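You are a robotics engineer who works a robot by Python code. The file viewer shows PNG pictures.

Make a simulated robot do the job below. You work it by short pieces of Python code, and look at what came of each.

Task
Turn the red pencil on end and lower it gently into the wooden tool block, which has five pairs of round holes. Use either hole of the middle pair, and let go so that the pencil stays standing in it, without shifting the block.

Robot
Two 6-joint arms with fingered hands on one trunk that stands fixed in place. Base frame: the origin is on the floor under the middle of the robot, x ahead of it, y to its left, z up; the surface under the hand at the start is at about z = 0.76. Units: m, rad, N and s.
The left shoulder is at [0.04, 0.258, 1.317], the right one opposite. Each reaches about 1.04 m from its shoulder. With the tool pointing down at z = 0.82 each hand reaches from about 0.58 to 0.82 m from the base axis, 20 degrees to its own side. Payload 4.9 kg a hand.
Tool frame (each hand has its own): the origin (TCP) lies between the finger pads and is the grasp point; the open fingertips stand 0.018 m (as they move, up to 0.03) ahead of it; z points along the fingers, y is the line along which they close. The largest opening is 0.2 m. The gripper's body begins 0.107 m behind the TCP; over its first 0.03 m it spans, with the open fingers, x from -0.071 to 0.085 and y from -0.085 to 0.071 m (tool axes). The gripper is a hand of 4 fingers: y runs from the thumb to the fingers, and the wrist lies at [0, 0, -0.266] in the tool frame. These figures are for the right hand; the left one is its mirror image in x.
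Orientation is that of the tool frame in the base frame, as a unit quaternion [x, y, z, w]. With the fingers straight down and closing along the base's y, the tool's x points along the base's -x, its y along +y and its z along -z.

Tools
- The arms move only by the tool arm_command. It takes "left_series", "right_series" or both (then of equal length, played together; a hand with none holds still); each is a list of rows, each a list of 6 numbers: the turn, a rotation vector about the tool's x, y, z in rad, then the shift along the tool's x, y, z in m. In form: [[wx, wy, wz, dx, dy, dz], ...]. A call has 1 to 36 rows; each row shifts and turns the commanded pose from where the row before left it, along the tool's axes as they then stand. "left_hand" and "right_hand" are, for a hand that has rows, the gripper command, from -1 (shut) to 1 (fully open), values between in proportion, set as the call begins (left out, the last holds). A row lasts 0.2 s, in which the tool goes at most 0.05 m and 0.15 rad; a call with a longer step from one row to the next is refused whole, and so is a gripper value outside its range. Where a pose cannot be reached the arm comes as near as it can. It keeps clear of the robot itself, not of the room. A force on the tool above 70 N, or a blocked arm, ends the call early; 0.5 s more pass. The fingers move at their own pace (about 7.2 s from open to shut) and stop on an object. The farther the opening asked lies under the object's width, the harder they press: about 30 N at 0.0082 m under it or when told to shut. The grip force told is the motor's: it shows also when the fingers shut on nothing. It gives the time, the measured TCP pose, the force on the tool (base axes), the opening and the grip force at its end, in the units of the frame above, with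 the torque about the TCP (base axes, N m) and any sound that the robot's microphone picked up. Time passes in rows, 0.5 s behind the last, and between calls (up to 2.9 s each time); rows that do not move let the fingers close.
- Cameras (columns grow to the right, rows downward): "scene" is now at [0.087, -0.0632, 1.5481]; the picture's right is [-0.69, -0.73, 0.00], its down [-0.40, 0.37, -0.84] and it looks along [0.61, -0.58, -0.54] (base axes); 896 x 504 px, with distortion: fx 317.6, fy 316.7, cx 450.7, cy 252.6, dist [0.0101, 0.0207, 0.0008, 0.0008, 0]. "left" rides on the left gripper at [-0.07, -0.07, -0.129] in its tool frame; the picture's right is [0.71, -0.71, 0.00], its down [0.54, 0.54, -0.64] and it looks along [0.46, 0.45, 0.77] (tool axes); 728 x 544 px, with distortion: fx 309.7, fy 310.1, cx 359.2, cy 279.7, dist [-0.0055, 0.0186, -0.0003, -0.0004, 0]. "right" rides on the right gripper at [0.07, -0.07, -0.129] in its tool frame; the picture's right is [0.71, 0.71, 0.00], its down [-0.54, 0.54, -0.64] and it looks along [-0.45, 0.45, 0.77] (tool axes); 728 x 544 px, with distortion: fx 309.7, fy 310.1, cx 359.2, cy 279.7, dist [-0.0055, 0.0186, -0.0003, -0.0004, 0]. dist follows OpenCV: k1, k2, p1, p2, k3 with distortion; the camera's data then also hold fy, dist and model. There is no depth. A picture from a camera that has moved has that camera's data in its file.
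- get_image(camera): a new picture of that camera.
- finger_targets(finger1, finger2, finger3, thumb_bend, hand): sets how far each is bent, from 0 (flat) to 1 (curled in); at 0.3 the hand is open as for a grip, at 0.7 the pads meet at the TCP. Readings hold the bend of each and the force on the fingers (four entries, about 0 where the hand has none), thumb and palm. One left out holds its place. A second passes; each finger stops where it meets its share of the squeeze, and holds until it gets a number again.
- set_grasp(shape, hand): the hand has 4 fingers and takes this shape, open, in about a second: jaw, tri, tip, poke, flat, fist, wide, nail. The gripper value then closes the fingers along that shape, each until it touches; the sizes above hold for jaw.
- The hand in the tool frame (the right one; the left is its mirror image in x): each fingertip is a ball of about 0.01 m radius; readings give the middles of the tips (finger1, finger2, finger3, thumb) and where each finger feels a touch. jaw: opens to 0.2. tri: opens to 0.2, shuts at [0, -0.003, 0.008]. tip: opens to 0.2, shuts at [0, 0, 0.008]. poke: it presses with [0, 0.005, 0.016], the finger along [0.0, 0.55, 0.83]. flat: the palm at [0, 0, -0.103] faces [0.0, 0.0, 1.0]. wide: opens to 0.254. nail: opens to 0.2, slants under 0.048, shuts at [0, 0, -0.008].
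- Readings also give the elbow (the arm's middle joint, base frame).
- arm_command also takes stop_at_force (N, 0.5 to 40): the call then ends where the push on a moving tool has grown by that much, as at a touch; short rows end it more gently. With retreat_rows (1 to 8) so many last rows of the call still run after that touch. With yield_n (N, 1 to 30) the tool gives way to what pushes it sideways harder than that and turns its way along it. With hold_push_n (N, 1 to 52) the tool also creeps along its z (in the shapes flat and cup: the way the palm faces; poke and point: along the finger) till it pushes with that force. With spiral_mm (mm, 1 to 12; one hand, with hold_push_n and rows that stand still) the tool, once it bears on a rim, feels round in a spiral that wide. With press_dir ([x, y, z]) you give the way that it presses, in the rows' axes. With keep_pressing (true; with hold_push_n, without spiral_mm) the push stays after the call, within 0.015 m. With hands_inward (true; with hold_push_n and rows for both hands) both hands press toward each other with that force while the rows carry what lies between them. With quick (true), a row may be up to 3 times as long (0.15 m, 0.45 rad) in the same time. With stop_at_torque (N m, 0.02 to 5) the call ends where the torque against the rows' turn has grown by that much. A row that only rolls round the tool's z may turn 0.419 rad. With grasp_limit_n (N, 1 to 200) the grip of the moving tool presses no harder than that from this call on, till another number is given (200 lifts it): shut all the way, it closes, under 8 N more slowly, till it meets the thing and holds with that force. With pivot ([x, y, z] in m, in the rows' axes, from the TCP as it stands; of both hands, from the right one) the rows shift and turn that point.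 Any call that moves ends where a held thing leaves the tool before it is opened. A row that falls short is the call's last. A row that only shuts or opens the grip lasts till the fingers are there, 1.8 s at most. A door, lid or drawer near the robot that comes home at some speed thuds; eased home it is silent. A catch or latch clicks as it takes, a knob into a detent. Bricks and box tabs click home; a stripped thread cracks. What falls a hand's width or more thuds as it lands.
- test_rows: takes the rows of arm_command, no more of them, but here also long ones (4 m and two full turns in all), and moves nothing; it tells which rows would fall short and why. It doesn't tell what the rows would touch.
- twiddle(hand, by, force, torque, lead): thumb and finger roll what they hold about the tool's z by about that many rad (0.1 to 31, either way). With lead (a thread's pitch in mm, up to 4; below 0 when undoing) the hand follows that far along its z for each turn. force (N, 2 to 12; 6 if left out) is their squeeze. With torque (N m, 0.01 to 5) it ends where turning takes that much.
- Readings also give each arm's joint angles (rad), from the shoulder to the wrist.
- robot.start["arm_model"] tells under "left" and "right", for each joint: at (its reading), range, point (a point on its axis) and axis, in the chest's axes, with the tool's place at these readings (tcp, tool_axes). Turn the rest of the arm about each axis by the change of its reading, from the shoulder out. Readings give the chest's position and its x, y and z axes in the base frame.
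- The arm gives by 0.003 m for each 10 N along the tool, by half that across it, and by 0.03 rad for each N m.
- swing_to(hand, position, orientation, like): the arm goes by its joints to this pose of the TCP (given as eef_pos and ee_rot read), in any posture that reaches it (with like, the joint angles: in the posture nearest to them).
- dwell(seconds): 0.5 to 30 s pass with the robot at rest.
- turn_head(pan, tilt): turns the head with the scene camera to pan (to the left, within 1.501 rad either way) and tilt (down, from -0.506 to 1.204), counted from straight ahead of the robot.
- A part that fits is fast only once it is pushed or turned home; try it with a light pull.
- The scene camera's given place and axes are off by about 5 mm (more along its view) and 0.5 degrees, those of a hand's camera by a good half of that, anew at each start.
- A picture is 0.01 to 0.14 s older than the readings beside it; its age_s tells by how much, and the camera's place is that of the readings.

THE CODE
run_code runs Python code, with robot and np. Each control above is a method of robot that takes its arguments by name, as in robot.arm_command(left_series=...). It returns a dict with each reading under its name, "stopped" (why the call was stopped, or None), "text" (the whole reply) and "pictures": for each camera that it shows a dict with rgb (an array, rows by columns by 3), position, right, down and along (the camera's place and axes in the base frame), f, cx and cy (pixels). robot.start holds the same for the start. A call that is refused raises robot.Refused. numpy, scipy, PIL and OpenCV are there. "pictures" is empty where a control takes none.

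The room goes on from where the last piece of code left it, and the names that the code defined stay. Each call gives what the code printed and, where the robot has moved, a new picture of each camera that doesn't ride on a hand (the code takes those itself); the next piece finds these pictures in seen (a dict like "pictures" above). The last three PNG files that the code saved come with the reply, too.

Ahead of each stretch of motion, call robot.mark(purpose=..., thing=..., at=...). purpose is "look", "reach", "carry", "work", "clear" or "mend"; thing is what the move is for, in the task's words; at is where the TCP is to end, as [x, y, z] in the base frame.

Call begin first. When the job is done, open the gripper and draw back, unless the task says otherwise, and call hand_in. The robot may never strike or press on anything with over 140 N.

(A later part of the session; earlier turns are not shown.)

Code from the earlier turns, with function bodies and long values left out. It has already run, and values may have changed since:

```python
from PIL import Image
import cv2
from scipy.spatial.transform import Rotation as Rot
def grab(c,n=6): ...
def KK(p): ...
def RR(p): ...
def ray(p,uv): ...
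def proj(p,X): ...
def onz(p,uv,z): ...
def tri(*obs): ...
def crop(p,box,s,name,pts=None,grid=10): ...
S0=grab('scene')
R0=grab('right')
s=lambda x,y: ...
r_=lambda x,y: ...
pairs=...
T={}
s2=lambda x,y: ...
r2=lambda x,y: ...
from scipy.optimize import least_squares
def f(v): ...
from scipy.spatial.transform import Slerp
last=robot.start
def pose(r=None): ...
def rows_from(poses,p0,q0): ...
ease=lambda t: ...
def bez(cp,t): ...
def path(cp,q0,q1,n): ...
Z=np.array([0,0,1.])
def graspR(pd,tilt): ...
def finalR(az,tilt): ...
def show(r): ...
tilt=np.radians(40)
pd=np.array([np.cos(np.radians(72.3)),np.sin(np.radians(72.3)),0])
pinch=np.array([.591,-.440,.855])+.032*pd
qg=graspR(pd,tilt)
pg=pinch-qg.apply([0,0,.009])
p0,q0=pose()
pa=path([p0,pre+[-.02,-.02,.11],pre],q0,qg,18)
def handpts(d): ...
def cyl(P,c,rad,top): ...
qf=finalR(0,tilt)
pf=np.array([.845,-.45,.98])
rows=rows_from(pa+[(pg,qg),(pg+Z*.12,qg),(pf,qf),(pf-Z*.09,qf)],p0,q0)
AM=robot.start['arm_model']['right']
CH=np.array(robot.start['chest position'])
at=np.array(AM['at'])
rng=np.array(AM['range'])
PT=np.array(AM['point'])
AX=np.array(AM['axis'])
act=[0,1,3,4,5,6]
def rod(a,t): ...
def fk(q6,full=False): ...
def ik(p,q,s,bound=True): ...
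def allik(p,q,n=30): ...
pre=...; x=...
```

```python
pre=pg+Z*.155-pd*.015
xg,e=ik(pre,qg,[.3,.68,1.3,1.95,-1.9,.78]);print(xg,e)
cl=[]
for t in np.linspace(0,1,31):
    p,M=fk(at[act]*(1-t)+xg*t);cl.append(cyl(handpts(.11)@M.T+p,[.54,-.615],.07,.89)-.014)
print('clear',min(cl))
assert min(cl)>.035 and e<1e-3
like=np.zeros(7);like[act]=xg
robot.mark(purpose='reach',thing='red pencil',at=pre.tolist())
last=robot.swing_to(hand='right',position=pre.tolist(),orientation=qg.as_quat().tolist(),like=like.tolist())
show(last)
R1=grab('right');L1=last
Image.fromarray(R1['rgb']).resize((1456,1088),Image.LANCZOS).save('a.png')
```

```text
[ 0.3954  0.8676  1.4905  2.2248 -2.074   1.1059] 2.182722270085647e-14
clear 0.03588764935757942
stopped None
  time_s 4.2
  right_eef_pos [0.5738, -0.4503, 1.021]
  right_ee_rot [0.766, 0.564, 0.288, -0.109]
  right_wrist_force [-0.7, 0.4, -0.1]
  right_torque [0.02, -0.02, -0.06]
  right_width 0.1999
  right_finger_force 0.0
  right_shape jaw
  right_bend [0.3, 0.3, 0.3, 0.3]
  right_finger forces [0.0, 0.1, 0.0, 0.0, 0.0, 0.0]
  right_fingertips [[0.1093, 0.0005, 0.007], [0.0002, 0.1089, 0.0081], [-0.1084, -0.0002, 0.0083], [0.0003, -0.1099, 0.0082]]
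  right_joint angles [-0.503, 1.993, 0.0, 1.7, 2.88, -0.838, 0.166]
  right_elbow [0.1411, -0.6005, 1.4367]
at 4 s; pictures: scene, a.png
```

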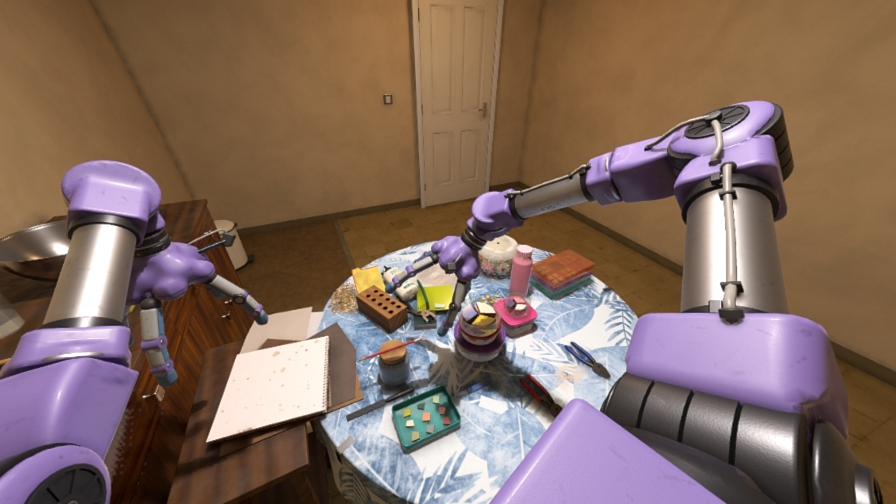

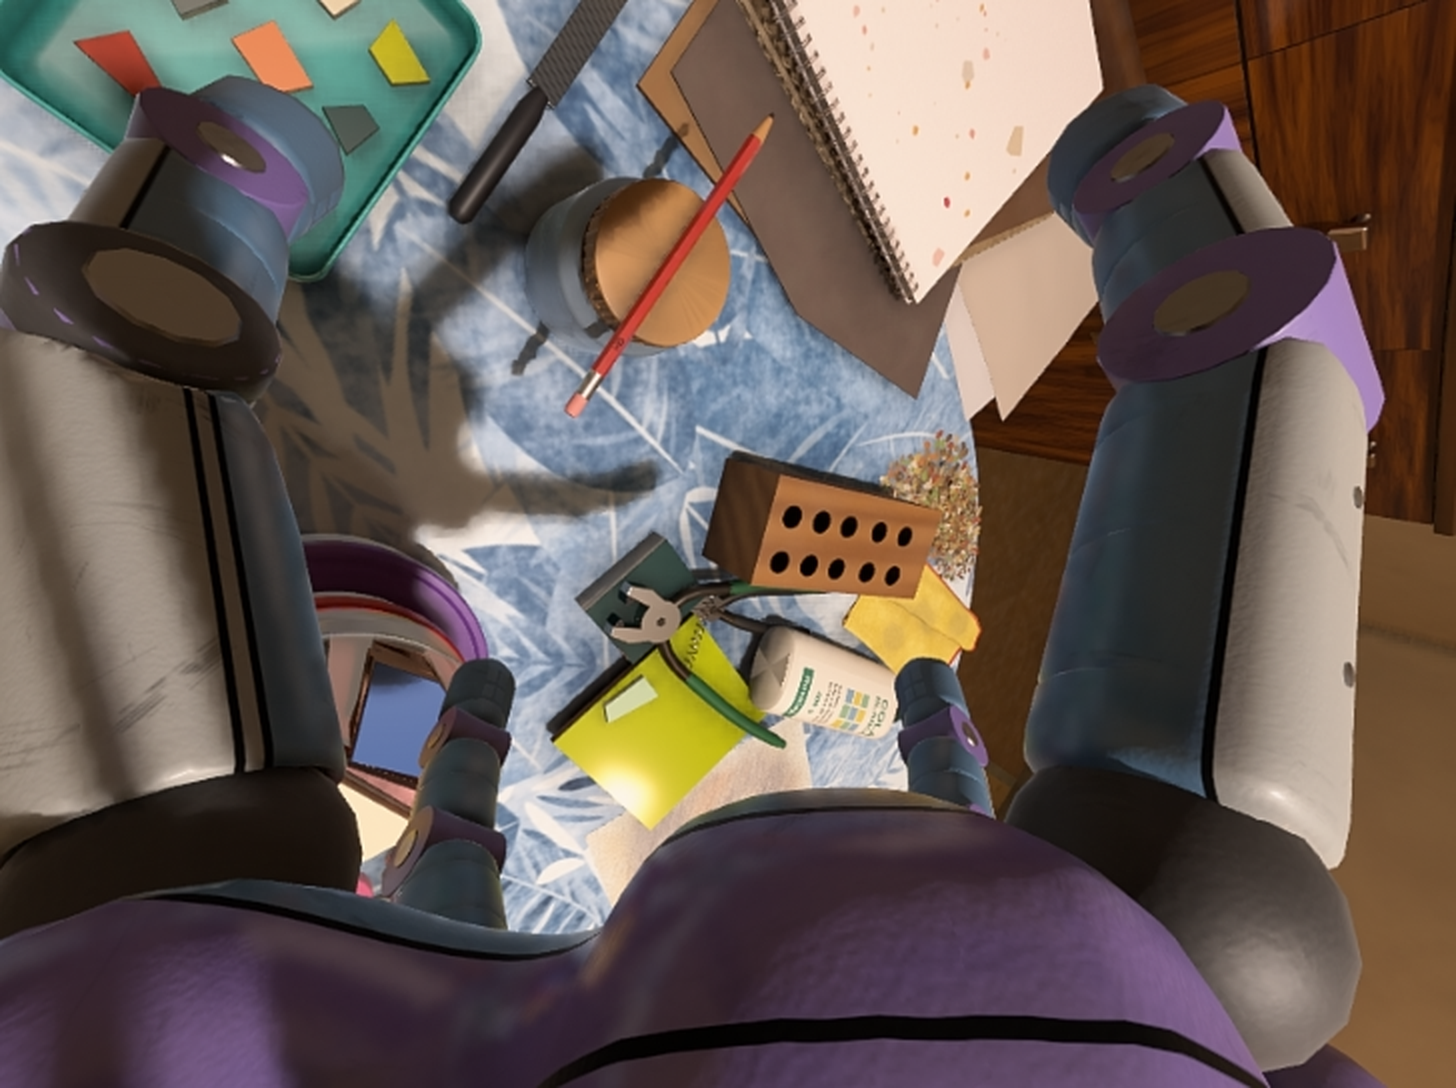

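```python
print(last['text'])
p,q=pose();print(pre,p,(q.inv()*qg).as_rotvec(),q.as_matrix())
crop(R1,(255,45,405,220),6,'a.png')
crop(R1,(345,215,485,310),8,'b.png')
```

```text
time_s: 4.2
left_eef_pos: [0.7368, -0.0144, 1.092]
left_ee_rot: [0.256, 0.967, -0.001, 0.0]
left_wrist_force: [-0.2, 0.0, -0.5]
left_torque: [-0.03, -0.01, 0.02]
left_width: 0.1997
left_finger_force: 0.0
left_shape: jaw
left_bend: [0.3, 0.3, 0.3, 0.3]
left_finger forces: [0.0, 0.0, 0.1, 0.0, 0.1, 0.1]
left_fingertips: [[-0.1102, 0.0003, 0.0069], [0.0, 0.1101, 0.0078], [0.1103, 0.0003, 0.0076], [-0.0002, -0.1102, 0.0079]]
left_joint angles: [1.257, -0.398, 0.0, 0.672, 0.888, -2.543, 2.405]
left_elbow: [0.3759, 0.1161, 1.2413]
right_eef_pos: [0.5738, -0.4503, 1.021]
right_ee_rot: [0.766, 0.564, 0.288, -0.109]
right_wrist_force: [-0.7, 0.4, -0.1]
right_torque: [0.02, -0.02, -0.06]
right_width: 0.1999
right_finger_force: 0.0
right_shape: jaw
right_bend: [0.3, 0.3, 0.3, 0.3]
right_finger forces: [0.0, 0.1, 0.0, 0.0, 0.0, 0.0]
right_fingertips: [[0.1093, 0.0005, 0.007], [0.0002, 0.1089, 0.0081], [-0.1084, -0.0002, 0.0083], [0.0003, -0.1099, 0.0082]]
right_joint angles: [-0.503, 1.993, 0.0, 1.7, 2.88, -0.838, 0.166]
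right_elbow: [0.1411, -0.6005, 1.4367]
chest position: [-0.0003, 0.0, 1.3173]
chest axes: [[1.0, 0.0, 0.0], [0.0, 1.0, 0.0], [0.0, 0.0, 1.0]]
head pan, tilt: [-0.757, 0.576]
[ 0.5944 -0.4293  1.0169] [ 0.5738 -0.4503  1.021 ] [0.1517 0.0929 0.0628] [[ 0.1977  0.9271  0.3184]
 [ 0.8015 -0.3398  0.492 ]
 [ 0.5644  0.1579 -0.8103]]
at 4 s; pictures: a.png, b.png
```

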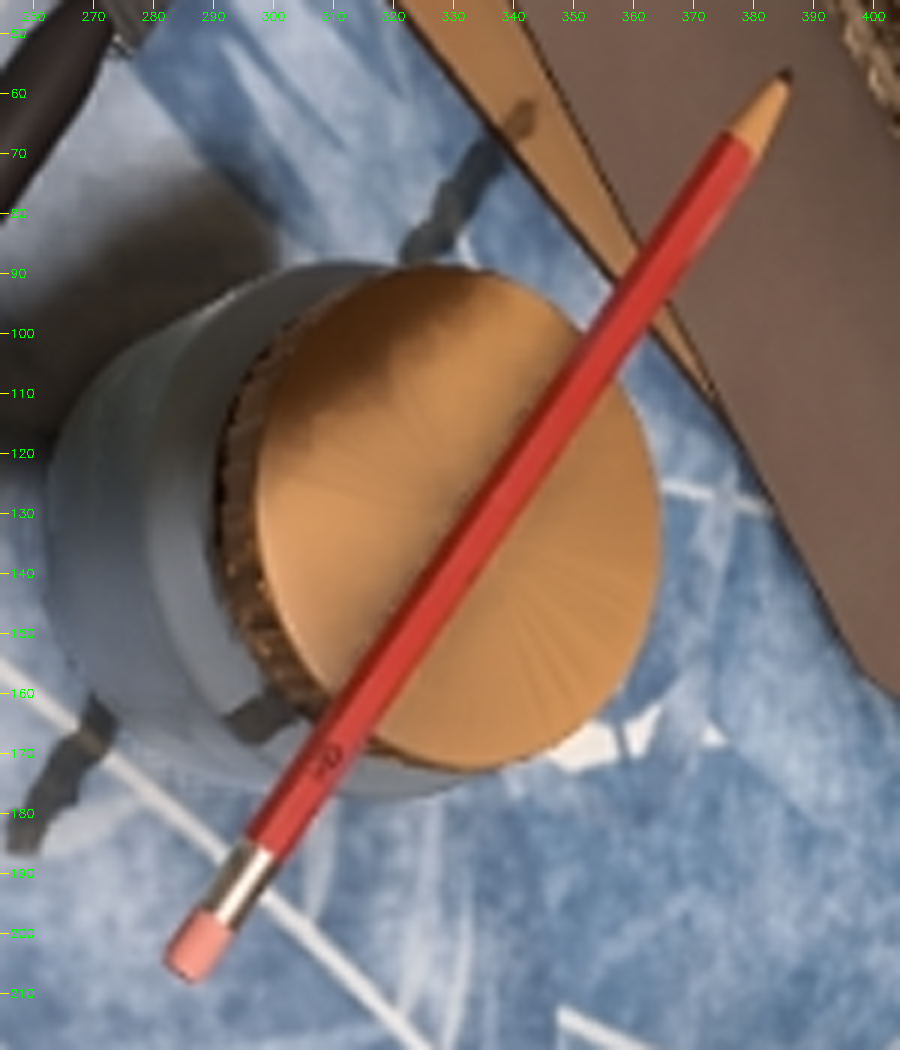

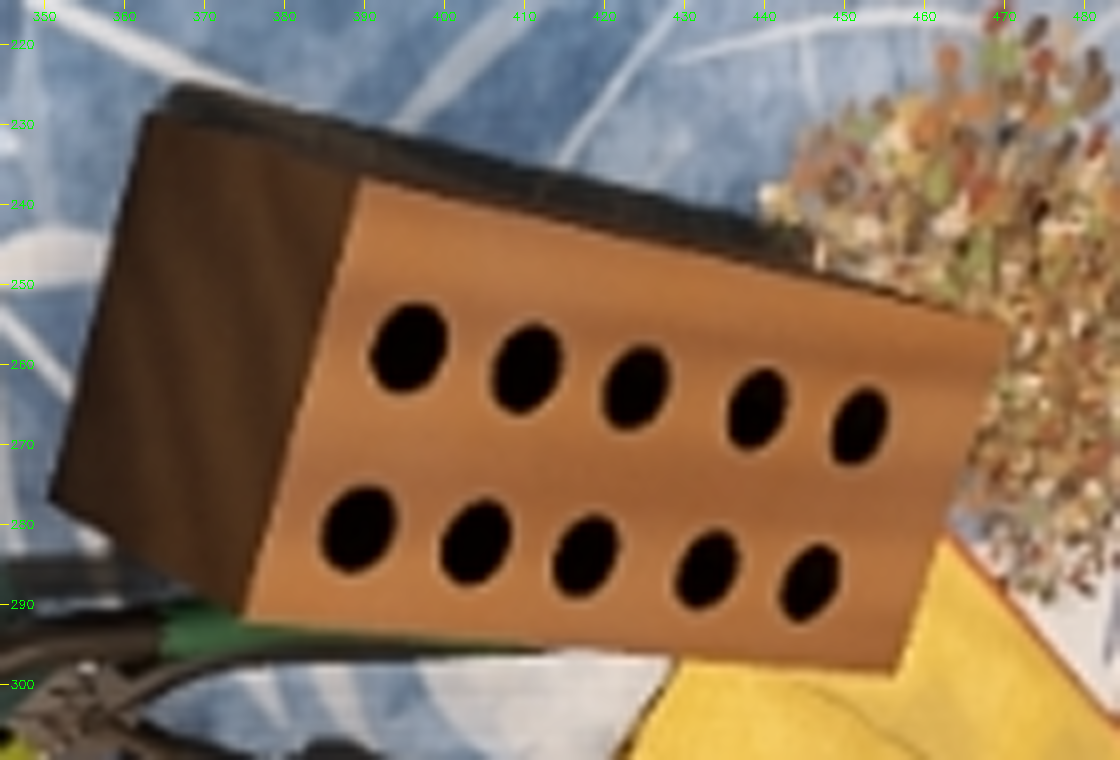

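```python
a1=lambda x,y:(255+x/6-.5,45+y/6-.5)
b1=lambda x,y:(345+x/8-.5,215+y/8-.5)
obs={'S0':{k:s(*v[0]) for k,v in pairs.items()},'R0':{k:r_(*v[1]) for k,v in pairs.items()},'R1':{}}
for k,v in dict(B1=(409,348),B2=(527,368),B3=(635,387),B4=(757,409),B5=(860,426),A1=(358,529),A2=(476,542),A3=(585,555),A4=(707,569),A5=(809,582),c1=(243,618),c2=(360,178),c3=(1010,324),c4=(895,674),b1=(47,499),b2=(146,114)).items():obs['R1'][k]=b1(*v)
for k,v in dict(eraser=(182,967),ferr=(262,846),cone=(741,141),tip=(790,68),lid=(459,516)).items():obs['R1'][k]=a1(*v)
def blob(p,uv,rad):
    u,v=int(round(uv[0])),int(round(uv[1]));g=p['rgb'][v-rad:v+rad+1,u-rad:u+rad+1,0].astype(float)
    G=cv2.resize(g,None,fx=8,fy=8,interpolation=cv2.INTER_LINEAR);m=(G<(np.percentile(g,80)+g.min())/2).astype(np.uint8)
    n,lab,st,cen=cv2.connectedComponentsWithStats(m);l=lab[rad*8+4,rad*8+4];c=(cen[l]+.5)/8-.5
    return (u-rad+c[0],v-rad+c[1])
cams={'S0':S0,'R0':R0,'R1':R1}
for c in cams:
    for k in obs[c]:
        if k[0] in 'AB':obs[c][k]=blob(cams[c],obs[c][k],4 if c=='S0' else 8)
del obs['R0']['tip']
def adj(p,v):
    q=dict(p);M=RR(p);q['position']=p['position']+M@v[3:6];M=M@Rot.from_rotvec(v[:3]).as_matrix();q['right'],q['down'],q['along']=M.T;return q
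def bundle():
    keys=list(T);nc=len(cams);names=list(cams)
    def mk(v): return {c:adj(adj(cams[c],v[:6] if c[0]=='S' else v[6:12]),v[12+6*i:18+6*i]) for i,c in enumerate(names)}
    def f(v):
        C=mk(v);X=dict(zip(keys,v[12+6*nc:].reshape(-1,3)));r=[v[:3]/.006,v[3:6]/.004,v[6:9]/.0035,v[9:12]/.002,v[12:12+6*nc]/np.tile([.001]*3+[.0005]*3,nc)]
        for c in names:
            ks=list(obs[c]);w=np.array([.25 if k[0] in 'AB' else .6 for k in ks])[:,None]
            r.append(((proj(C[c],np.array([X[k] for k in ks]))-np.array([obs[c][k] for k in ks]))/w).ravel())
        zs=np.array([X[k][2] for k in keys if k[0] in 'AB']);r.append((zs-zs.mean())/.0002)
        zs=np.array([X[k][2] for k in('eraser','tip')]);r.append((zs-zs.mean())/.0005)
        return np.concatenate(r)
    o=least_squares(f,np.r_[np.zeros(12+6*nc),np.array([T[k] for k in keys]).ravel()],x_scale=.002)
    sd=np.sqrt(np.diag(np.linalg.inv(o.jac.T@o.jac)))[12+6*nc:].reshape(-1,3)
    X=dict(zip(keys,o.x[12+6*nc:].reshape(-1,3)))
    print('rms',np.sqrt(np.mean(o.fun**2)),'scene',o.x[:6],'hand',o.x[6:12])
    for k,e in zip(keys,sd):
        if k in('A3','B3','c1','c2','c3','c4','b1','b2','eraser','ferr','cone','tip','lid'):print(k,X[k],e)
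    return X,o.x[:6],o.x[6:12]
X,vS,vH=bundle()
def ikfam(p,q,wb):
    # elbow-up family, wrist branch wb, unbounded
    best=None
    for q4 in (2.6,-2.0,0.3,-0.8,1.5):
        x,e=ik(p,q,[-.7,2.25,1.4,q4,wb*1.2,0],False)
        x[3:]=(x[3:]+np.pi)%(2*np.pi)-np.pi
        if e<1e-4 and x[1]>1.57 and x[4]*wb>0:return x
    return None
def ok(x):return x is not None and bool(np.all(x>rng[act,0]+.03)&np.all(x<rng[act,1]-.03))
pd=X['tip']-X['eraser'];pd[2]=0;Lp=np.linalg.norm(pd);pd/=Lp;print(Lp,pd)
pinch=X['eraser']+.032*pd
for tl in(0,10,20,30,35,40):
    q=graspR(pd,np.radians(tl))
    for wb in(-1,1):
        x=ikfam(pinch-q.apply([0,0,.009]),q,wb);print('grasp',tl,wb,x,ok(x))
for tl in(0,20,30,40):
  for az in(-20,0,20,40,60):
    q=finalR(np.radians(az),np.radians(tl))
    for wb in(-1,1):
        x=ikfam(X['A3']+Z*.085-q.apply([0,0,.009]),q,wb);print('fin',tl,az,wb,x,ok(x))
```

```text
rms 0.3747382409925484 scene [ 0.0029  0.0054 -0.0037  0.0035  0.0001 -0.0018] hand [-0.0009  0.007   0.0016  0.0042  0.0022  0.0015]
A3 [ 0.8271 -0.4784  0.8277] [0.0029 0.0009 0.0037]
B3 [ 0.8239 -0.4457  0.8277] [0.0029 0.001  0.0037]
c1 [ 0.7548 -0.5045  0.8263] [0.0033 0.001  0.0044]
c2 [ 0.7454 -0.4274  0.8278] [0.0031 0.0011 0.0043]
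c3 [ 0.9211 -0.4103  0.8265] [0.0049 0.0014 0.0046]
c4 [ 0.9256 -0.4858  0.8289] [0.0053 0.0013 0.0048]
b1 [ 0.7534 -0.5036  0.7603] [0.0034 0.0011 0.0052]
b2 [ 0.7456 -0.4277  0.7609] [0.0032 0.0012 0.005 ]
eraser [ 0.5863 -0.4345  0.8629] [0.0015 0.001  0.0033]
ferr [ 0.5912 -0.4124  0.8679] [0.0016 0.0011 0.0036]
cone [ 0.6328 -0.284   0.867 ] [0.0019 0.0019 0.0035]
tip [ 0.6393 -0.2682  0.863 ] [0.0018 0.0019 0.0032]
lid [ 0.6099 -0.3529  0.8591] [0.0018 0.0015 0.0037]
0.17450440990298366 [0.3038 0.9527 0.    ]
grasp 0 -1 [-1.0601  2.7901  1.5269  2.9792 -0.6407  0.4443] False
grasp 0 1 [-1.0601  2.7901  1.5271 -0.4915  0.6404 -3.0259] False
grasp 10 -1 [-1.0515  2.6745  1.5237 -3.0824 -0.6257  0.1457] False
grasp 10 1 [-1.0514  2.6744  1.524  -0.2617  0.6254  2.9667] False
grasp 20 -1 [-1.0665  2.5717  1.4946 -2.8245 -0.6791 -0.1401] False
grasp 20 1 [-1.0664  2.5717  1.4948 -0.0327  0.6788  2.6518] False
grasp 30 -1 [-1.1098  2.4924  1.4398 -2.5649 -0.8005 -0.3663] True
grasp 30 1 [-1.1097  2.4924  1.44    0.1597  0.8002  2.3583] True
grasp 35 -1 [-1.1436  2.4639  1.4028 -2.4384 -0.8845 -0.4502] False
grasp 35 1 [-1.1435  2.464   1.4031  0.2382  0.8842  2.2263] False
grasp 40 -1 [-1.186   2.4436  1.3596 -2.3131 -0.9826 -0.514 ] False
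grasp 40 1 [-1.186   2.4436  1.3598  0.3056  0.9823  2.1047] False
fin 0 -20 -1 [-1.6031  2.9129  1.1757  0.5392 -1.4319  1.9427] False
fin 0 -20 1 [-1.6031  2.9129  1.1755  2.86    1.4317 -2.0197] False
fin 0 0 -1 [-1.6268  2.7509  1.1139 -0.0105 -1.4277  2.1605] False
fin 0 0 1 [-1.6268  2.751   1.1137  2.3134  1.4275 -1.7987] False
fin 0 20 -1 [-1.7679  2.6581  0.7928 -0.4637 -1.4642  2.5112] False
fin 0 20 1 [-1.7679  2.6582  0.7927  1.833   1.464  -1.4752] False
fin 0 40 -1 None False
fin 0 40 1 None False
fin 0 60 -1 None False
fin 0 60 1 None False
fin 20 -20 -1 [-1.3661  2.8683  1.3601  0.3841 -0.9582  1.7121] False
fin 20 -20 1 [-1.3661  2.8683  1.3598  3.0173  0.9579 -1.9378] False
fin 20 0 -1 [-1.3735  2.6936  1.3078 -0.3024 -0.9241  1.9737] False
fin 20 0 1 [-1.3735  2.6937  1.3076  2.3509  0.9239 -1.656 ] False
fin 20 20 -1 [-1.4715  2.5988  1.0571 -0.931  -1.0139  2.4111] False
fin 20 20 1 [-1.4715  2.599   1.057   1.6687  1.0137 -1.2723] False
fin 20 40 -1 [-1.8411  2.6064  0.3593 -1.1788 -1.3805  3.0264] False
fin 20 40 1 [-1.8409  2.6065  0.3595  1.1795  1.3803 -0.8986] False
fin 20 60 -1 None False
fin 20 60 1 None False
fin 30 -20 -1 [-1.2841  2.8518  1.3677  0.3589 -0.6745  1.5538] False
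fin 30 -20 1 [-1.2842  2.8518  1.3674 -3.13    0.6743 -1.935 ] False
fin 30 0 -1 [-1.2881  2.6893  1.3197 -0.4572 -0.635   1.9438] False
fin 30 0 1 [-1.2881  2.6894  1.3195  2.3584  0.6348 -1.5233] False
fin 30 20 -1 [-1.3772  2.6006  1.092  -1.205  -0.7832  2.5   ] False
fin 30 20 1 [-1.3772  2.6007  1.092   1.5293  0.7831 -1.0488] False
fin 30 40 -1 [-1.657   2.6041  0.5539 -1.4746 -1.2257  3.0155] False
fin 30 40 1 [-1.657   2.6042  0.5541  0.9906  1.2255 -0.8025] False
fin 30 60 -1 None False
fin 30 60 1 None False
fin 40 -20 -1 [-2.4629  2.8774 -0.9803 -2.8926 -0.9603 -1.0398] False
fin 40 -20 1 [-1.2341  2.8429  1.3201 -2.8735  0.3747 -2.0431] False
fin 40 0 -1 [-1.2379  2.7042  1.277  -0.748  -0.3447  2.0884] False
fin 40 0 1 [-1.238   2.7043  1.2769  2.2195  0.3446 -1.2264] False
fin 40 20 -1 None False
fin 40 20 1 [-1.3217  2.6259  1.0718  1.2449  0.6084 -0.6796] False
fin 40 40 -1 [-1.5631  2.6241  0.6073 -1.761  -1.1086  3.1324] False
fin 40 40 1 [-1.563   2.6242  0.6075  0.7802  1.1084 -0.6098] False
fin 40 60 -1 None False
fin 40 60 1 None False
at 4 s; pictures: none, as the robot has not moved
```

```python
xc=np.array(last['right_joint angles'])[act]
qg=graspR(pd,tilt);pg=pinch-qg.apply([0,0,.009])
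pc,qc=pose()
Ec=fk([0,np.pi/2,1.7,0,0,0],1)[2];print([np.round(a,4) for a in Ec])
L2=np.linalg.norm(Ec[4]-Ec[2]);print(L2)
# where is the fold exactly
for q2 in np.arange(1.5,1.66,.02):
    x=xc.copy();x[1]=q2;x[2]=1.88;print(round(q2,2),fk(x,1)[2][4][1].round(5),end=' | ')
print()
w=pc-qc.apply([0,0,.266]);n=(w-Ec[2])/np.linalg.norm(w-Ec[2]);print(w,np.linalg.norm(w-Ec[2]))
pre=pg+Z*.155-pd*.015
for e in(-.002,0.001,.004,.01,.02,.04):
    wm=Ec[2]+n*(L2-e);pm=wm+qc.apply([0,0,.266])
    pa=path([pc,pm],qc,qc,6)+[(pm,qc)]*2+path([pm,pre],qc,qg,8)+[(pg,qg)]
    r=robot.test_rows(right_series=rows_from(pa,pc,qc));print(e,pm,r['text'])
print(ik(Ec[2]+n*L2+qc.apply([0,0,.266]),qc,xc),'tips expected',qg.apply(last['right_fingertips'])+pg)
```

```text
[array([ 0.0397, -0.1818,  1.3173]), array([ 0.0397, -0.2582,  1.3173]), array([ 0.0725, -0.6313,  1.3173]), array([ 0.203 , -0.6474,  1.3173]), array([ 0.4712, -0.6126,  1.3173]), array([ 0.5257, -0.6056,  1.3173])]
0.3991140151446891
1.5 -0.54078 | 1.52 -0.54112 | 1.54 -0.54135 | 1.56 -0.54147 | 1.58 -0.54148 | 1.6 -0.54137 | 1.62 -0.54115 | 1.64 -0.54081 | 
[ 0.4891 -0.5812  1.2365] 0.4272983412674648
-0.002 [ 0.5483 -0.4534  1.0259] every row is in reach
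right fingertips at the last pose, as now bent (base frame): [[0.626, -0.291, 0.943], [0.699, -0.389, 0.849], [0.565, -0.433, 0.789], [0.49, -0.335, 0.883]]
0.001 [ 0.5453 -0.4537  1.0265] every row is in reach
right fingertips at the last pose, as now bent (base frame): [[0.625, -0.291, 0.943], [0.699, -0.389, 0.849], [0.564, -0.433, 0.789], [0.49, -0.335, 0.883]]
0.004 [ 0.5424 -0.4541  1.0271] every row is in reach
right fingertips at the last pose, as now bent (base frame): [[0.625, -0.291, 0.943], [0.699, -0.388, 0.849], [0.564, -0.433, 0.789], [0.489, -0.335, 0.883]]
0.01 [ 0.5366 -0.4548  1.0282] every row is in reach
right fingertips at the last pose, as now bent (base frame): [[0.625, -0.291, 0.943], [0.699, -0.389, 0.849], [0.564, -0.433, 0.789], [0.489, -0.335, 0.883]]
0.02 [ 0.5268 -0.456   1.0301] every row is in reach
right fingertips at the last pose, as now bent (base frame): [[0.625, -0.291, 0.943], [0.699, -0.389, 0.849], [0.564, -0.433, 0.789], [0.49, -0.335, 0.883]]
0.04 [ 0.5073 -0.4583  1.0339] every row is in reach
right fingertips at the last pose, as now bent (base frame): [[0.626, -0.291, 0.943], [0.699, -0.389, 0.849], [0.564, -0.433, 0.789], [0.49, -0.335, 0.883]]
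(array([-0.1774,  1.5711,  1.771 ,  2.3758, -1.1674,  0.6249]), np.float64(0.00029266390166946763)) tips expected [[ 0.6215 -0.3256  0.9347]
 [ 0.6996 -0.4375  0.8637]
 [ 0.5704 -0.4835  0.7937]
 [ 0.4912 -0.3709  0.8637]]
at 4 s; pictures: scene
```

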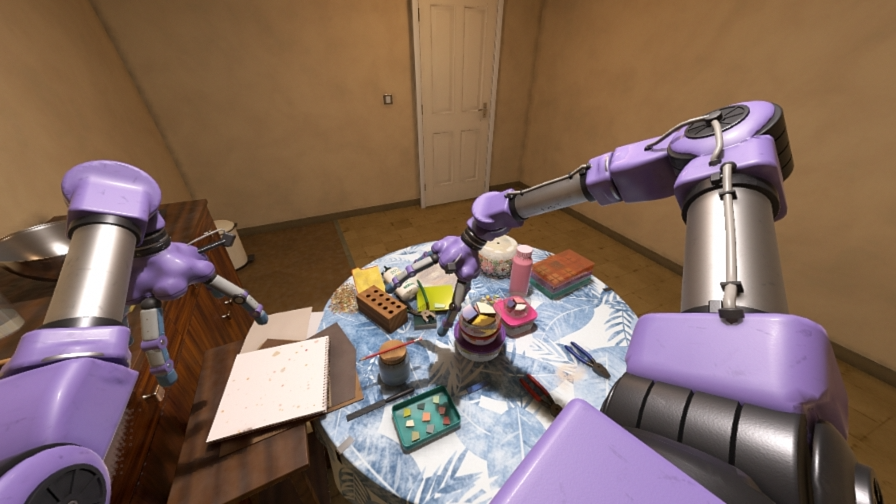

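```python
pd0=np.array([np.cos(np.radians(72.3)),np.sin(np.radians(72.3)),0])
qcmd=graspR(pd0,tilt);pcmd=np.array([.591,-.440,.855])+.032*pd0-qcmd.apply([0,0,.009])+Z*.155-pd0*.015
print('zero',robot.test_rows(right_series=[[0]*6])['text']);print(qcmd.apply(last['right_fingertips'])+pcmd)
print('straight',robot.test_rows(right_series=rows_from(path([pcmd,pg],qcmd,qg,8),pcmd,qcmd))['text'])
w=pcmd-qcmd.apply([0,0,.266]);Ey=np.array([.0725,-.6313,1.3173]);n=(w-Ey)/np.linalg.norm(w-Ey);print(w,np.linalg.norm(w-Ey))
for e in(-.04,-.02,-.002,0.001,.004,.01,.02,.04):
    wm=Ey+n*(L2-e);pm=wm+qcmd.apply([0,0,.266])
    pa=path([pcmd,pm],qcmd,qcmd,6)+[(pm,qcmd)]*2+path([pm,pre],qcmd,qg,8)+[(pg,qg)]
    r=robot.test_rows(right_series=rows_from(pa,pcmd,qcmd));print(e,pm,r['text'].split('\n')[0])
print([k for k in r])
r=robot.get_image(camera='right');print(r.keys(),r['pictures']['right']['position'],R1['position'])
```

```text
zero every row is in reach
right fingertips at the last pose, as now bent (base frame): [[0.621, -0.345, 1.081], [0.7, -0.458, 1.011], [0.571, -0.504, 0.941], [0.491, -0.391, 1.011]]
[[ 0.6217 -0.3454  1.0818]
 [ 0.6998 -0.4573  1.0108]
 [ 0.5706 -0.5033  0.9409]
 [ 0.4914 -0.3907  1.0108]]
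straight every row is in reach
right fingertips at the last pose, as now bent (base frame): [[0.621, -0.325, 0.934], [0.7, -0.438, 0.864], [0.57, -0.484, 0.794], [0.491, -0.371, 0.864]]
[ 0.5424 -0.5922  1.2207] 0.4813497034669803
-0.04 [ 0.5532 -0.4327  1.0254] every row is in reach
-0.02 [ 0.5337 -0.4344  1.0294] every row is in reach
-0.002 [ 0.5161 -0.4358  1.033 ] every row is in reach
0.001 [ 0.5131 -0.4361  1.0336] every row is in reach
0.004 [ 0.5102 -0.4363  1.0342] right hand would fall short: row 6, 7, 8 (row 6: the arm can't take that pose from this posture; short by 0.005 m and 0.0 rad; another posture of the arm reaches the last pose)
0.01 [ 0.5044 -0.4368  1.0354] right hand would fall short: row 5, 6, 7, 8, 9 (row 5: the arm can't take that pose from this posture; short by 0.005 m and 0.0 rad; another posture of the arm reaches the last pose)
0.02 [ 0.4946 -0.4376  1.0374] right hand would fall short: row 5, 6, 7, 8, 9, 10 (row 5: the arm can't take that pose from this posture; short by 0.014 m and 0.0 rad; another posture of the arm reaches the last pose)
0.04 [ 0.4751 -0.4392  1.0414] right hand would fall short: row 4, 5, 6, 7, 8, 9, 10, 11 (row 4: the arm can't take that pose from this posture; short by 0.009 m and 0.0 rad; another posture of the arm reaches the last pose)
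['stopped', 'text', 'right hand would fall short', 'right fingertips at the last pose, as now bent (base frame)', 'pictures']
dict_keys(['stopped', 'text', 'taken', 'pictures']) [ 0.4807 -0.434   1.1515] [ 0.4807 -0.434   1.1515]
at 4 s; pictures: scene
```

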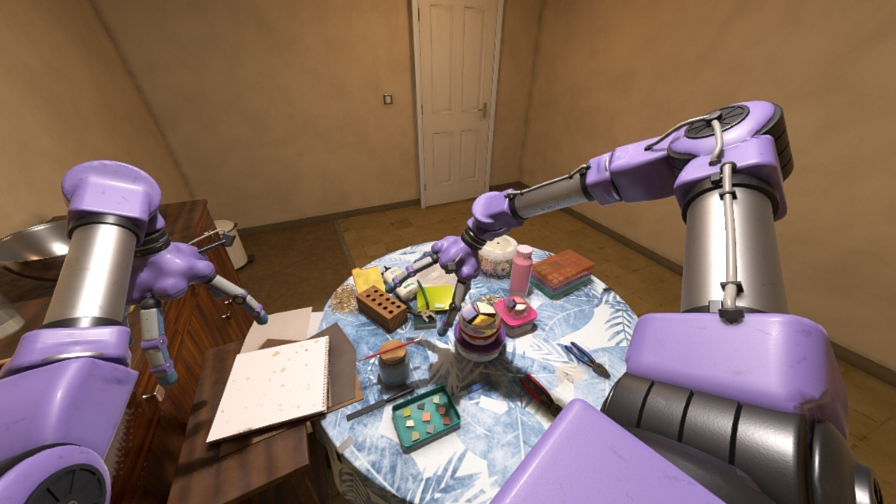

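```python
qf=finalR(0,tilt);pf=X['B3']+Z*.085
print(robot.test_rows(right_series=rows_from([(pf+Z*.1,qf),(pf,qf)],pcmd,qcmd))['text'])
def jac(x):
    p,M=fk(x);J=np.zeros((6,6))
    for i in range(6):
        y=x.copy();y[i]+=1e-5;a,b=fk(y);J[:3,i]=(a-p)/1e-5;J[3:,i]=Rot.from_matrix(b@M.T).as_rotvec()/1e-5
    return J
for nm,(p,q) in dict(meas=(np.array([.5453,-.4537,1.0265]),qc),cmd=(np.array([.5131,-.4361,1.0336]),qcmd)).items():
    x,e=ik(p,q,xc);U,Sg,V=np.linalg.svd(jac(x));v=V[-1]*-np.sign(V[-1][1]);print(nm,x,e,Sg[-1],'null',v)
# what does the resting compromise say of the follower's weights?
J=jac(xc);ep=pcmd-pc;er=(qcmd*qc.inv()).as_rotvec()
print('pos',J[:3].T@ep,'rot',J[3:].T@er, 'ratio',(J[:3].T@ep)/(J[3:].T@er))
print(fk(xc)[0],pc)
```

```text
every row is in reach
right fingertips at the last pose, as now bent (base frame): [[0.76, -0.446, 0.824], [0.83, -0.337, 0.908], [0.9, -0.446, 0.991], [0.83, -0.556, 0.908]]
meas [-0.1769  1.571   1.7708  2.3768 -1.1701  0.6257] 0.0011199699451589727 1.2366566809617707e-06 null [ 0.3823 -0.5029  0.     -0.3947 -0.5105  0.4295]
cmd [-0.1876  1.571   1.7344  2.5999 -1.3317  0.6278] 0.0011962344970283126 1.2365178202278699e-06 null [ 0.3927 -0.4964  0.     -0.3993 -0.4609  0.477 ]
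pos [0.0039 0.0012 0.0056 0.0034 0.0033 0.    ] rot [-0.1209 -0.0955  0.1489  0.1031 -0.0848  0.063 ] ratio [-0.0323 -0.0122  0.0374  0.0325 -0.0386  0.    ]
[ 0.5726 -0.4506  1.0214] [ 0.5738 -0.4503  1.021 ]
at 4 s; pictures: scene
```

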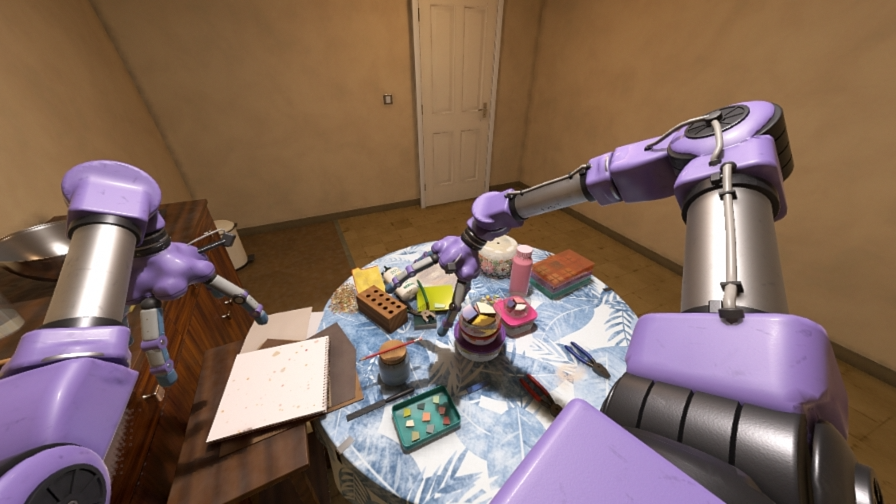

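```python
def go(poses,**kw):
    global last,pcmd,qcmd
    last=robot.arm_command(right_series=rows_from(poses,pcmd,qcmd),**kw)
    pcmd,qcmd=poses[-1];show(last)
    p,q=pose();print('  err',p-pcmd,(qcmd.inv()*q).as_rotvec())
pm=np.array([.5453,-.4537,1.0265])
robot.mark(purpose='mend',thing='red pencil',at=pm.tolist())
go(path([pcmd,pc,pm],qcmd,qc,6)+[(pm,qc)]*3,right_hand=-0.2,grasp_limit_n=15)
```

```text
stopped None
  time_s 6.6
  right_eef_pos [0.5468, -0.4517, 1.0261]
  right_ee_rot [0.766, 0.564, 0.288, -0.109]
  right_wrist_force [0.4, 0.0, 0.1]
  right_mean force [0.04, 0.14, 0.17]
  right_torque [0.0, 0.02, 0.01]
  right_width 0.0795
  right_finger_force 0.0
  right_shape jaw
  right_bend [0.54, 0.54, 0.54, 0.54]
  right_finger forces [0.1, 0.0, 0.0, 0.0, 0.0, 0.0]
  right_fingertips [[0.0492, 0.0007, 0.0088], [0.0005, 0.0489, 0.0078], [-0.0488, -0.0004, 0.0079], [0.0003, -0.0514, 0.0082]]
  right_joint angles [-0.208, 1.614, 0.0, 1.775, 2.407, -1.122, 0.595]
  right_elbow [0.0753, -0.6338, 1.3256]
  right joints allow a turn about the tool's z of [0.0, 0.0]
  err [ 0.0015  0.002  -0.0004] [0. 0. 0.]
at 7 s; pictures: scene
```

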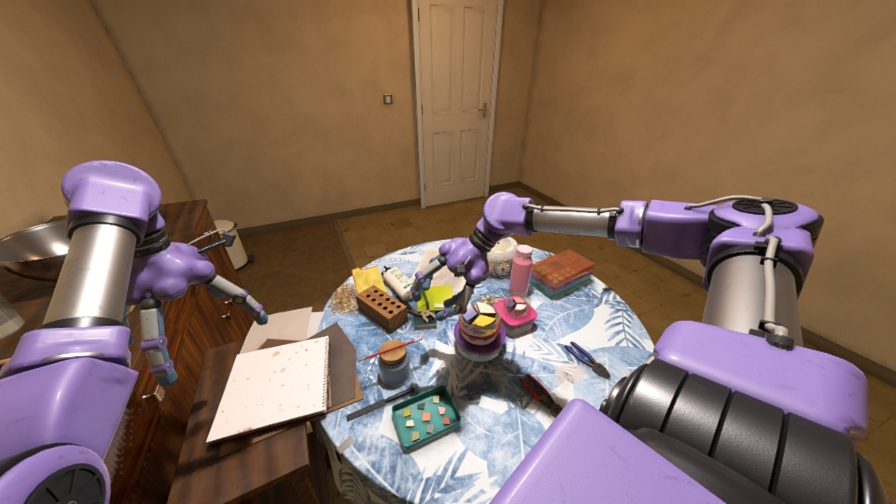

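```python
R2=grab('right');L2r=last
Image.fromarray(R2['rgb']).resize((1456,1088),Image.LANCZOS).save('a.png')
xn=np.array(last['right_joint angles'])[act]
def follow(poses,x,lam,w,it):
    x=x.copy();W=np.diag([1,1,1,w,w,w]);pp,qq=pcmd,qcmd;out=[]
    for p,q in poses:
        for t in(.5,1):
            pt=pp+(p-pp)*t;qt=qq*Rot.from_rotvec((qq.inv()*q).as_rotvec()*t)
            for i in range(it):
                a,M=fk(x);e=W@np.r_[pt-a,Rot.from_matrix(qt.as_matrix()@M.T).as_rotvec()];J=W@jac(x)
                x+=np.clip(J.T@np.linalg.solve(J@J.T+lam**2*np.eye(6),e),-.2,.2)
        pp,qq=p,q;out.append(round(x[1],2))
    return out
dq=np.array([0.0,-.27,-.03,.16,.05,-.15])
off=pcmd-fk(xn)[0];print('off',off)
pa=[]
for i in range(1,9):
    p,M=fk(xn+dq*ease(i/8));pa.append((p+off,Rot.from_matrix(M)))
    Pw=handpts(.05)@M.T+p
    print(p,M[:,2],round(cyl(Pw,[.535,-.612],.07,.895)-.014,3),round(cyl(Pw,[.61,-.353],.09,.87)-.012,3))
print('rot from now',(qcmd.inv()*pa[-1][1]).as_rotvec(),'to grasp',(pa[-1][1].inv()*qg).as_rotvec())
for lam,w,it in[(.01,.3,5),(.03,.3,5),(.05,.3,1),(.05,1,10),(.1,.3,3)]:print(lam,w,it,[float(a) for a in follow(pa,xn,lam,w,it)])
print(robot.test_rows(right_series=rows_from(pa+[(pg+Z*.06,qg),(pg,qg),(pf+Z*.1,qf)],pcmd,qcmd))['text'])
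```

```text
off [-0.0018 -0.002  -0.0007]
[ 0.5472 -0.449   1.026 ] [ 0.3223  0.5048 -0.8008] 0.093 0.111
[ 0.5476 -0.4417  1.0229] [ 0.3308  0.5378 -0.7755] 0.095 0.103
[ 0.5482 -0.4316  1.0192] [ 0.3435  0.582  -0.7371] 0.097 0.094
[ 0.5492 -0.4202  1.0157] [ 0.3591  0.6287 -0.6897] 0.098 0.086
[ 0.5505 -0.4092  1.0129] [ 0.3758  0.6711 -0.639 ] 0.097 0.08
[ 0.5517 -0.3999  1.011 ] [ 0.3911  0.7043 -0.5925] 0.097 0.077
[ 0.5527 -0.3936  1.0099] [ 0.4022  0.7256 -0.5583] 0.099 0.076
[ 0.5531 -0.3912  1.0096] [ 0.4066  0.7332 -0.5451] 0.1 0.075
rot from now [-0.0191  0.371   0.1264] to grasp [ 0.1626 -0.2874 -0.0351]
0.01 0.3 5 [1.57, 1.57, 1.57, 1.56, 1.48, 1.42, 1.38, 1.37]
0.03 0.3 5 [1.58, 1.56, 1.54, 1.52, 1.48, 1.42, 1.38, 1.37]
0.05 0.3 1 [1.6, 1.57, 1.52, 1.47, 1.43, 1.39, 1.37, 1.36]
0.05 1 10 [1.58, 1.56, 1.54, 1.52, 1.48, 1.42, 1.38, 1.37]
0.1 0.3 3 [1.6, 1.57, 1.52, 1.47, 1.43, 1.39, 1.36, 1.36]
every row is in reach
right fingertips at the last pose, as now bent (base frame): [[0.799, -0.445, 0.97], [0.83, -0.396, 1.007], [0.862, -0.445, 1.045], [0.83, -0.496, 1.007]]
at 7 s; pictures: scene, a.png
```

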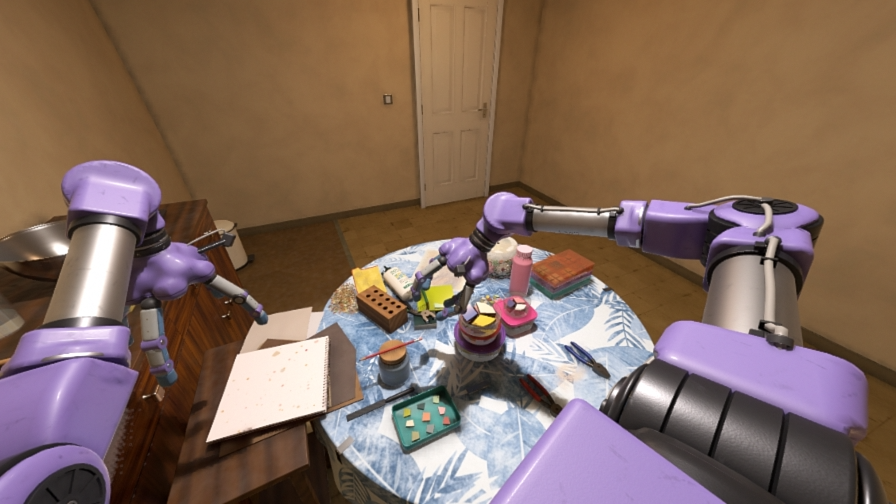

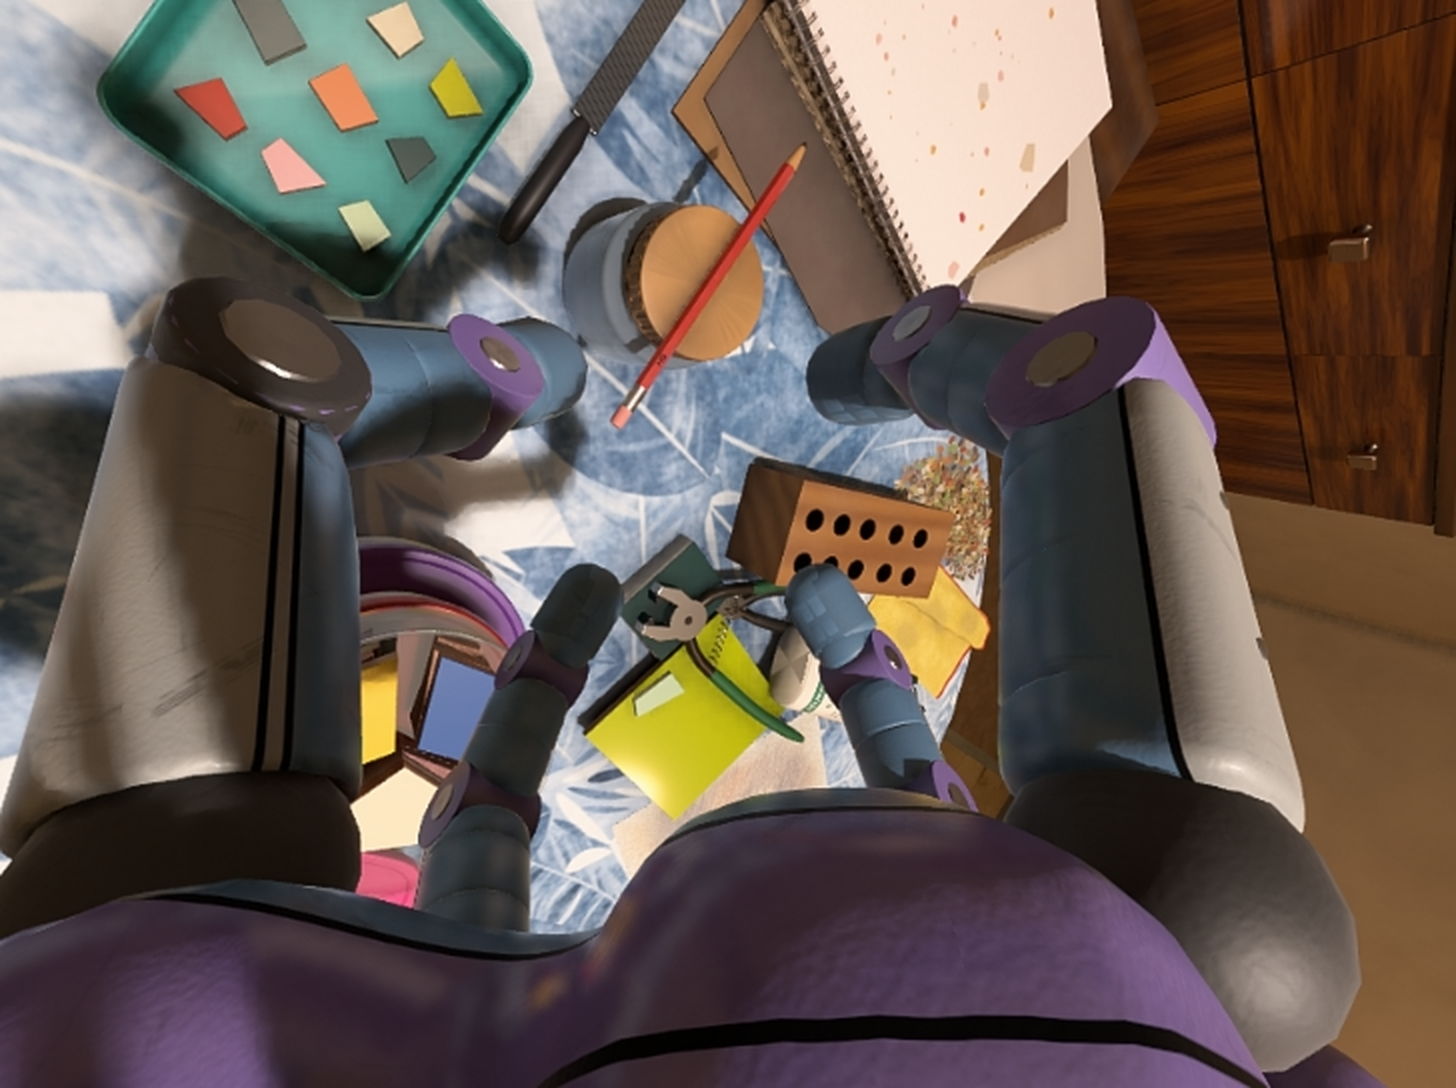

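```python
dq=np.array([-0.0,-.29,-.03,.03,-.08,.0])
pa=[];cl=[]
for i in range(1,9):
    p,M=fk(xn+dq*ease(i/8));pa.append((p+off*(1-.5*ease(i/8)),Rot.from_matrix(M)))
    Pw=handpts(.05)@M.T+p;cl.append(min(cyl(Pw,[.535,-.612],.07,.895)-.014,cyl(Pw,[.61,-.353],.09,.87)-.012))
print(p,M[:,2],min(cl),'to grasp',(pa[-1][1].inv()*qg).as_rotvec())
res=[follow(pa,xn,*a)[-1] for a in[(.01,.3,5),(.05,.3,1),(.05,1,10),(.1,.3,3)]];print(res)
assert max(res)<1.45 and min(cl)>.03
robot.mark(purpose='reach',thing='red pencil',at=pa[-1][0].tolist())
go(pa)
R3=grab('right');L3=last
Image.fromarray(R3['rgb']).resize((1456,1088),Image.LANCZOS).save('a.png')
```

```text
[ 0.5252 -0.4029  0.972 ] [ 0.3069  0.6833 -0.6625] 0.04421936585290001 to grasp [ 0.0812 -0.1473 -0.0559]
[np.float64(1.34), np.float64(1.37), np.float64(1.34), np.float64(1.37)]
stopped None
  time_s 6.9
  right_eef_pos [0.5468, -0.4517, 1.0261]
  right_ee_rot [0.766, 0.564, 0.288, -0.109]
  right_wrist_force [-0.4, -0.1, 0.3]
  right_torque [0.01, 0.0, -0.01]
  right_width 0.0797
  right_finger_force 0.1
  right_shape jaw
  right_bend [0.54, 0.54, 0.54, 0.54]
  right_finger forces [0.0, 0.0, 0.0, 0.0, 0.0, 0.1]
  right_fingertips [[0.0492, 0.0007, 0.0088], [0.0005, 0.0489, 0.0078], [-0.0488, -0.0004, 0.0079], [0.0003, -0.0498, 0.0075]]
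  right_joint angles [-0.208, 1.614, 0.0, 1.775, 2.407, -1.122, 0.595]
  right_elbow [0.0753, -0.6338, 1.3256]
  right hand out of reach, approached as far as the arm can row 1 (row 1: the arm can't take that pose from this posture; short by 0.004 m and 0.017 rad)
  right joints allow a turn about the tool's z of [2.443, -3.665]
  err [ 0.0225 -0.0478  0.0544] [-0.0685 -0.2329 -0.1332]
at 7 s; pictures: scene, a.png
```

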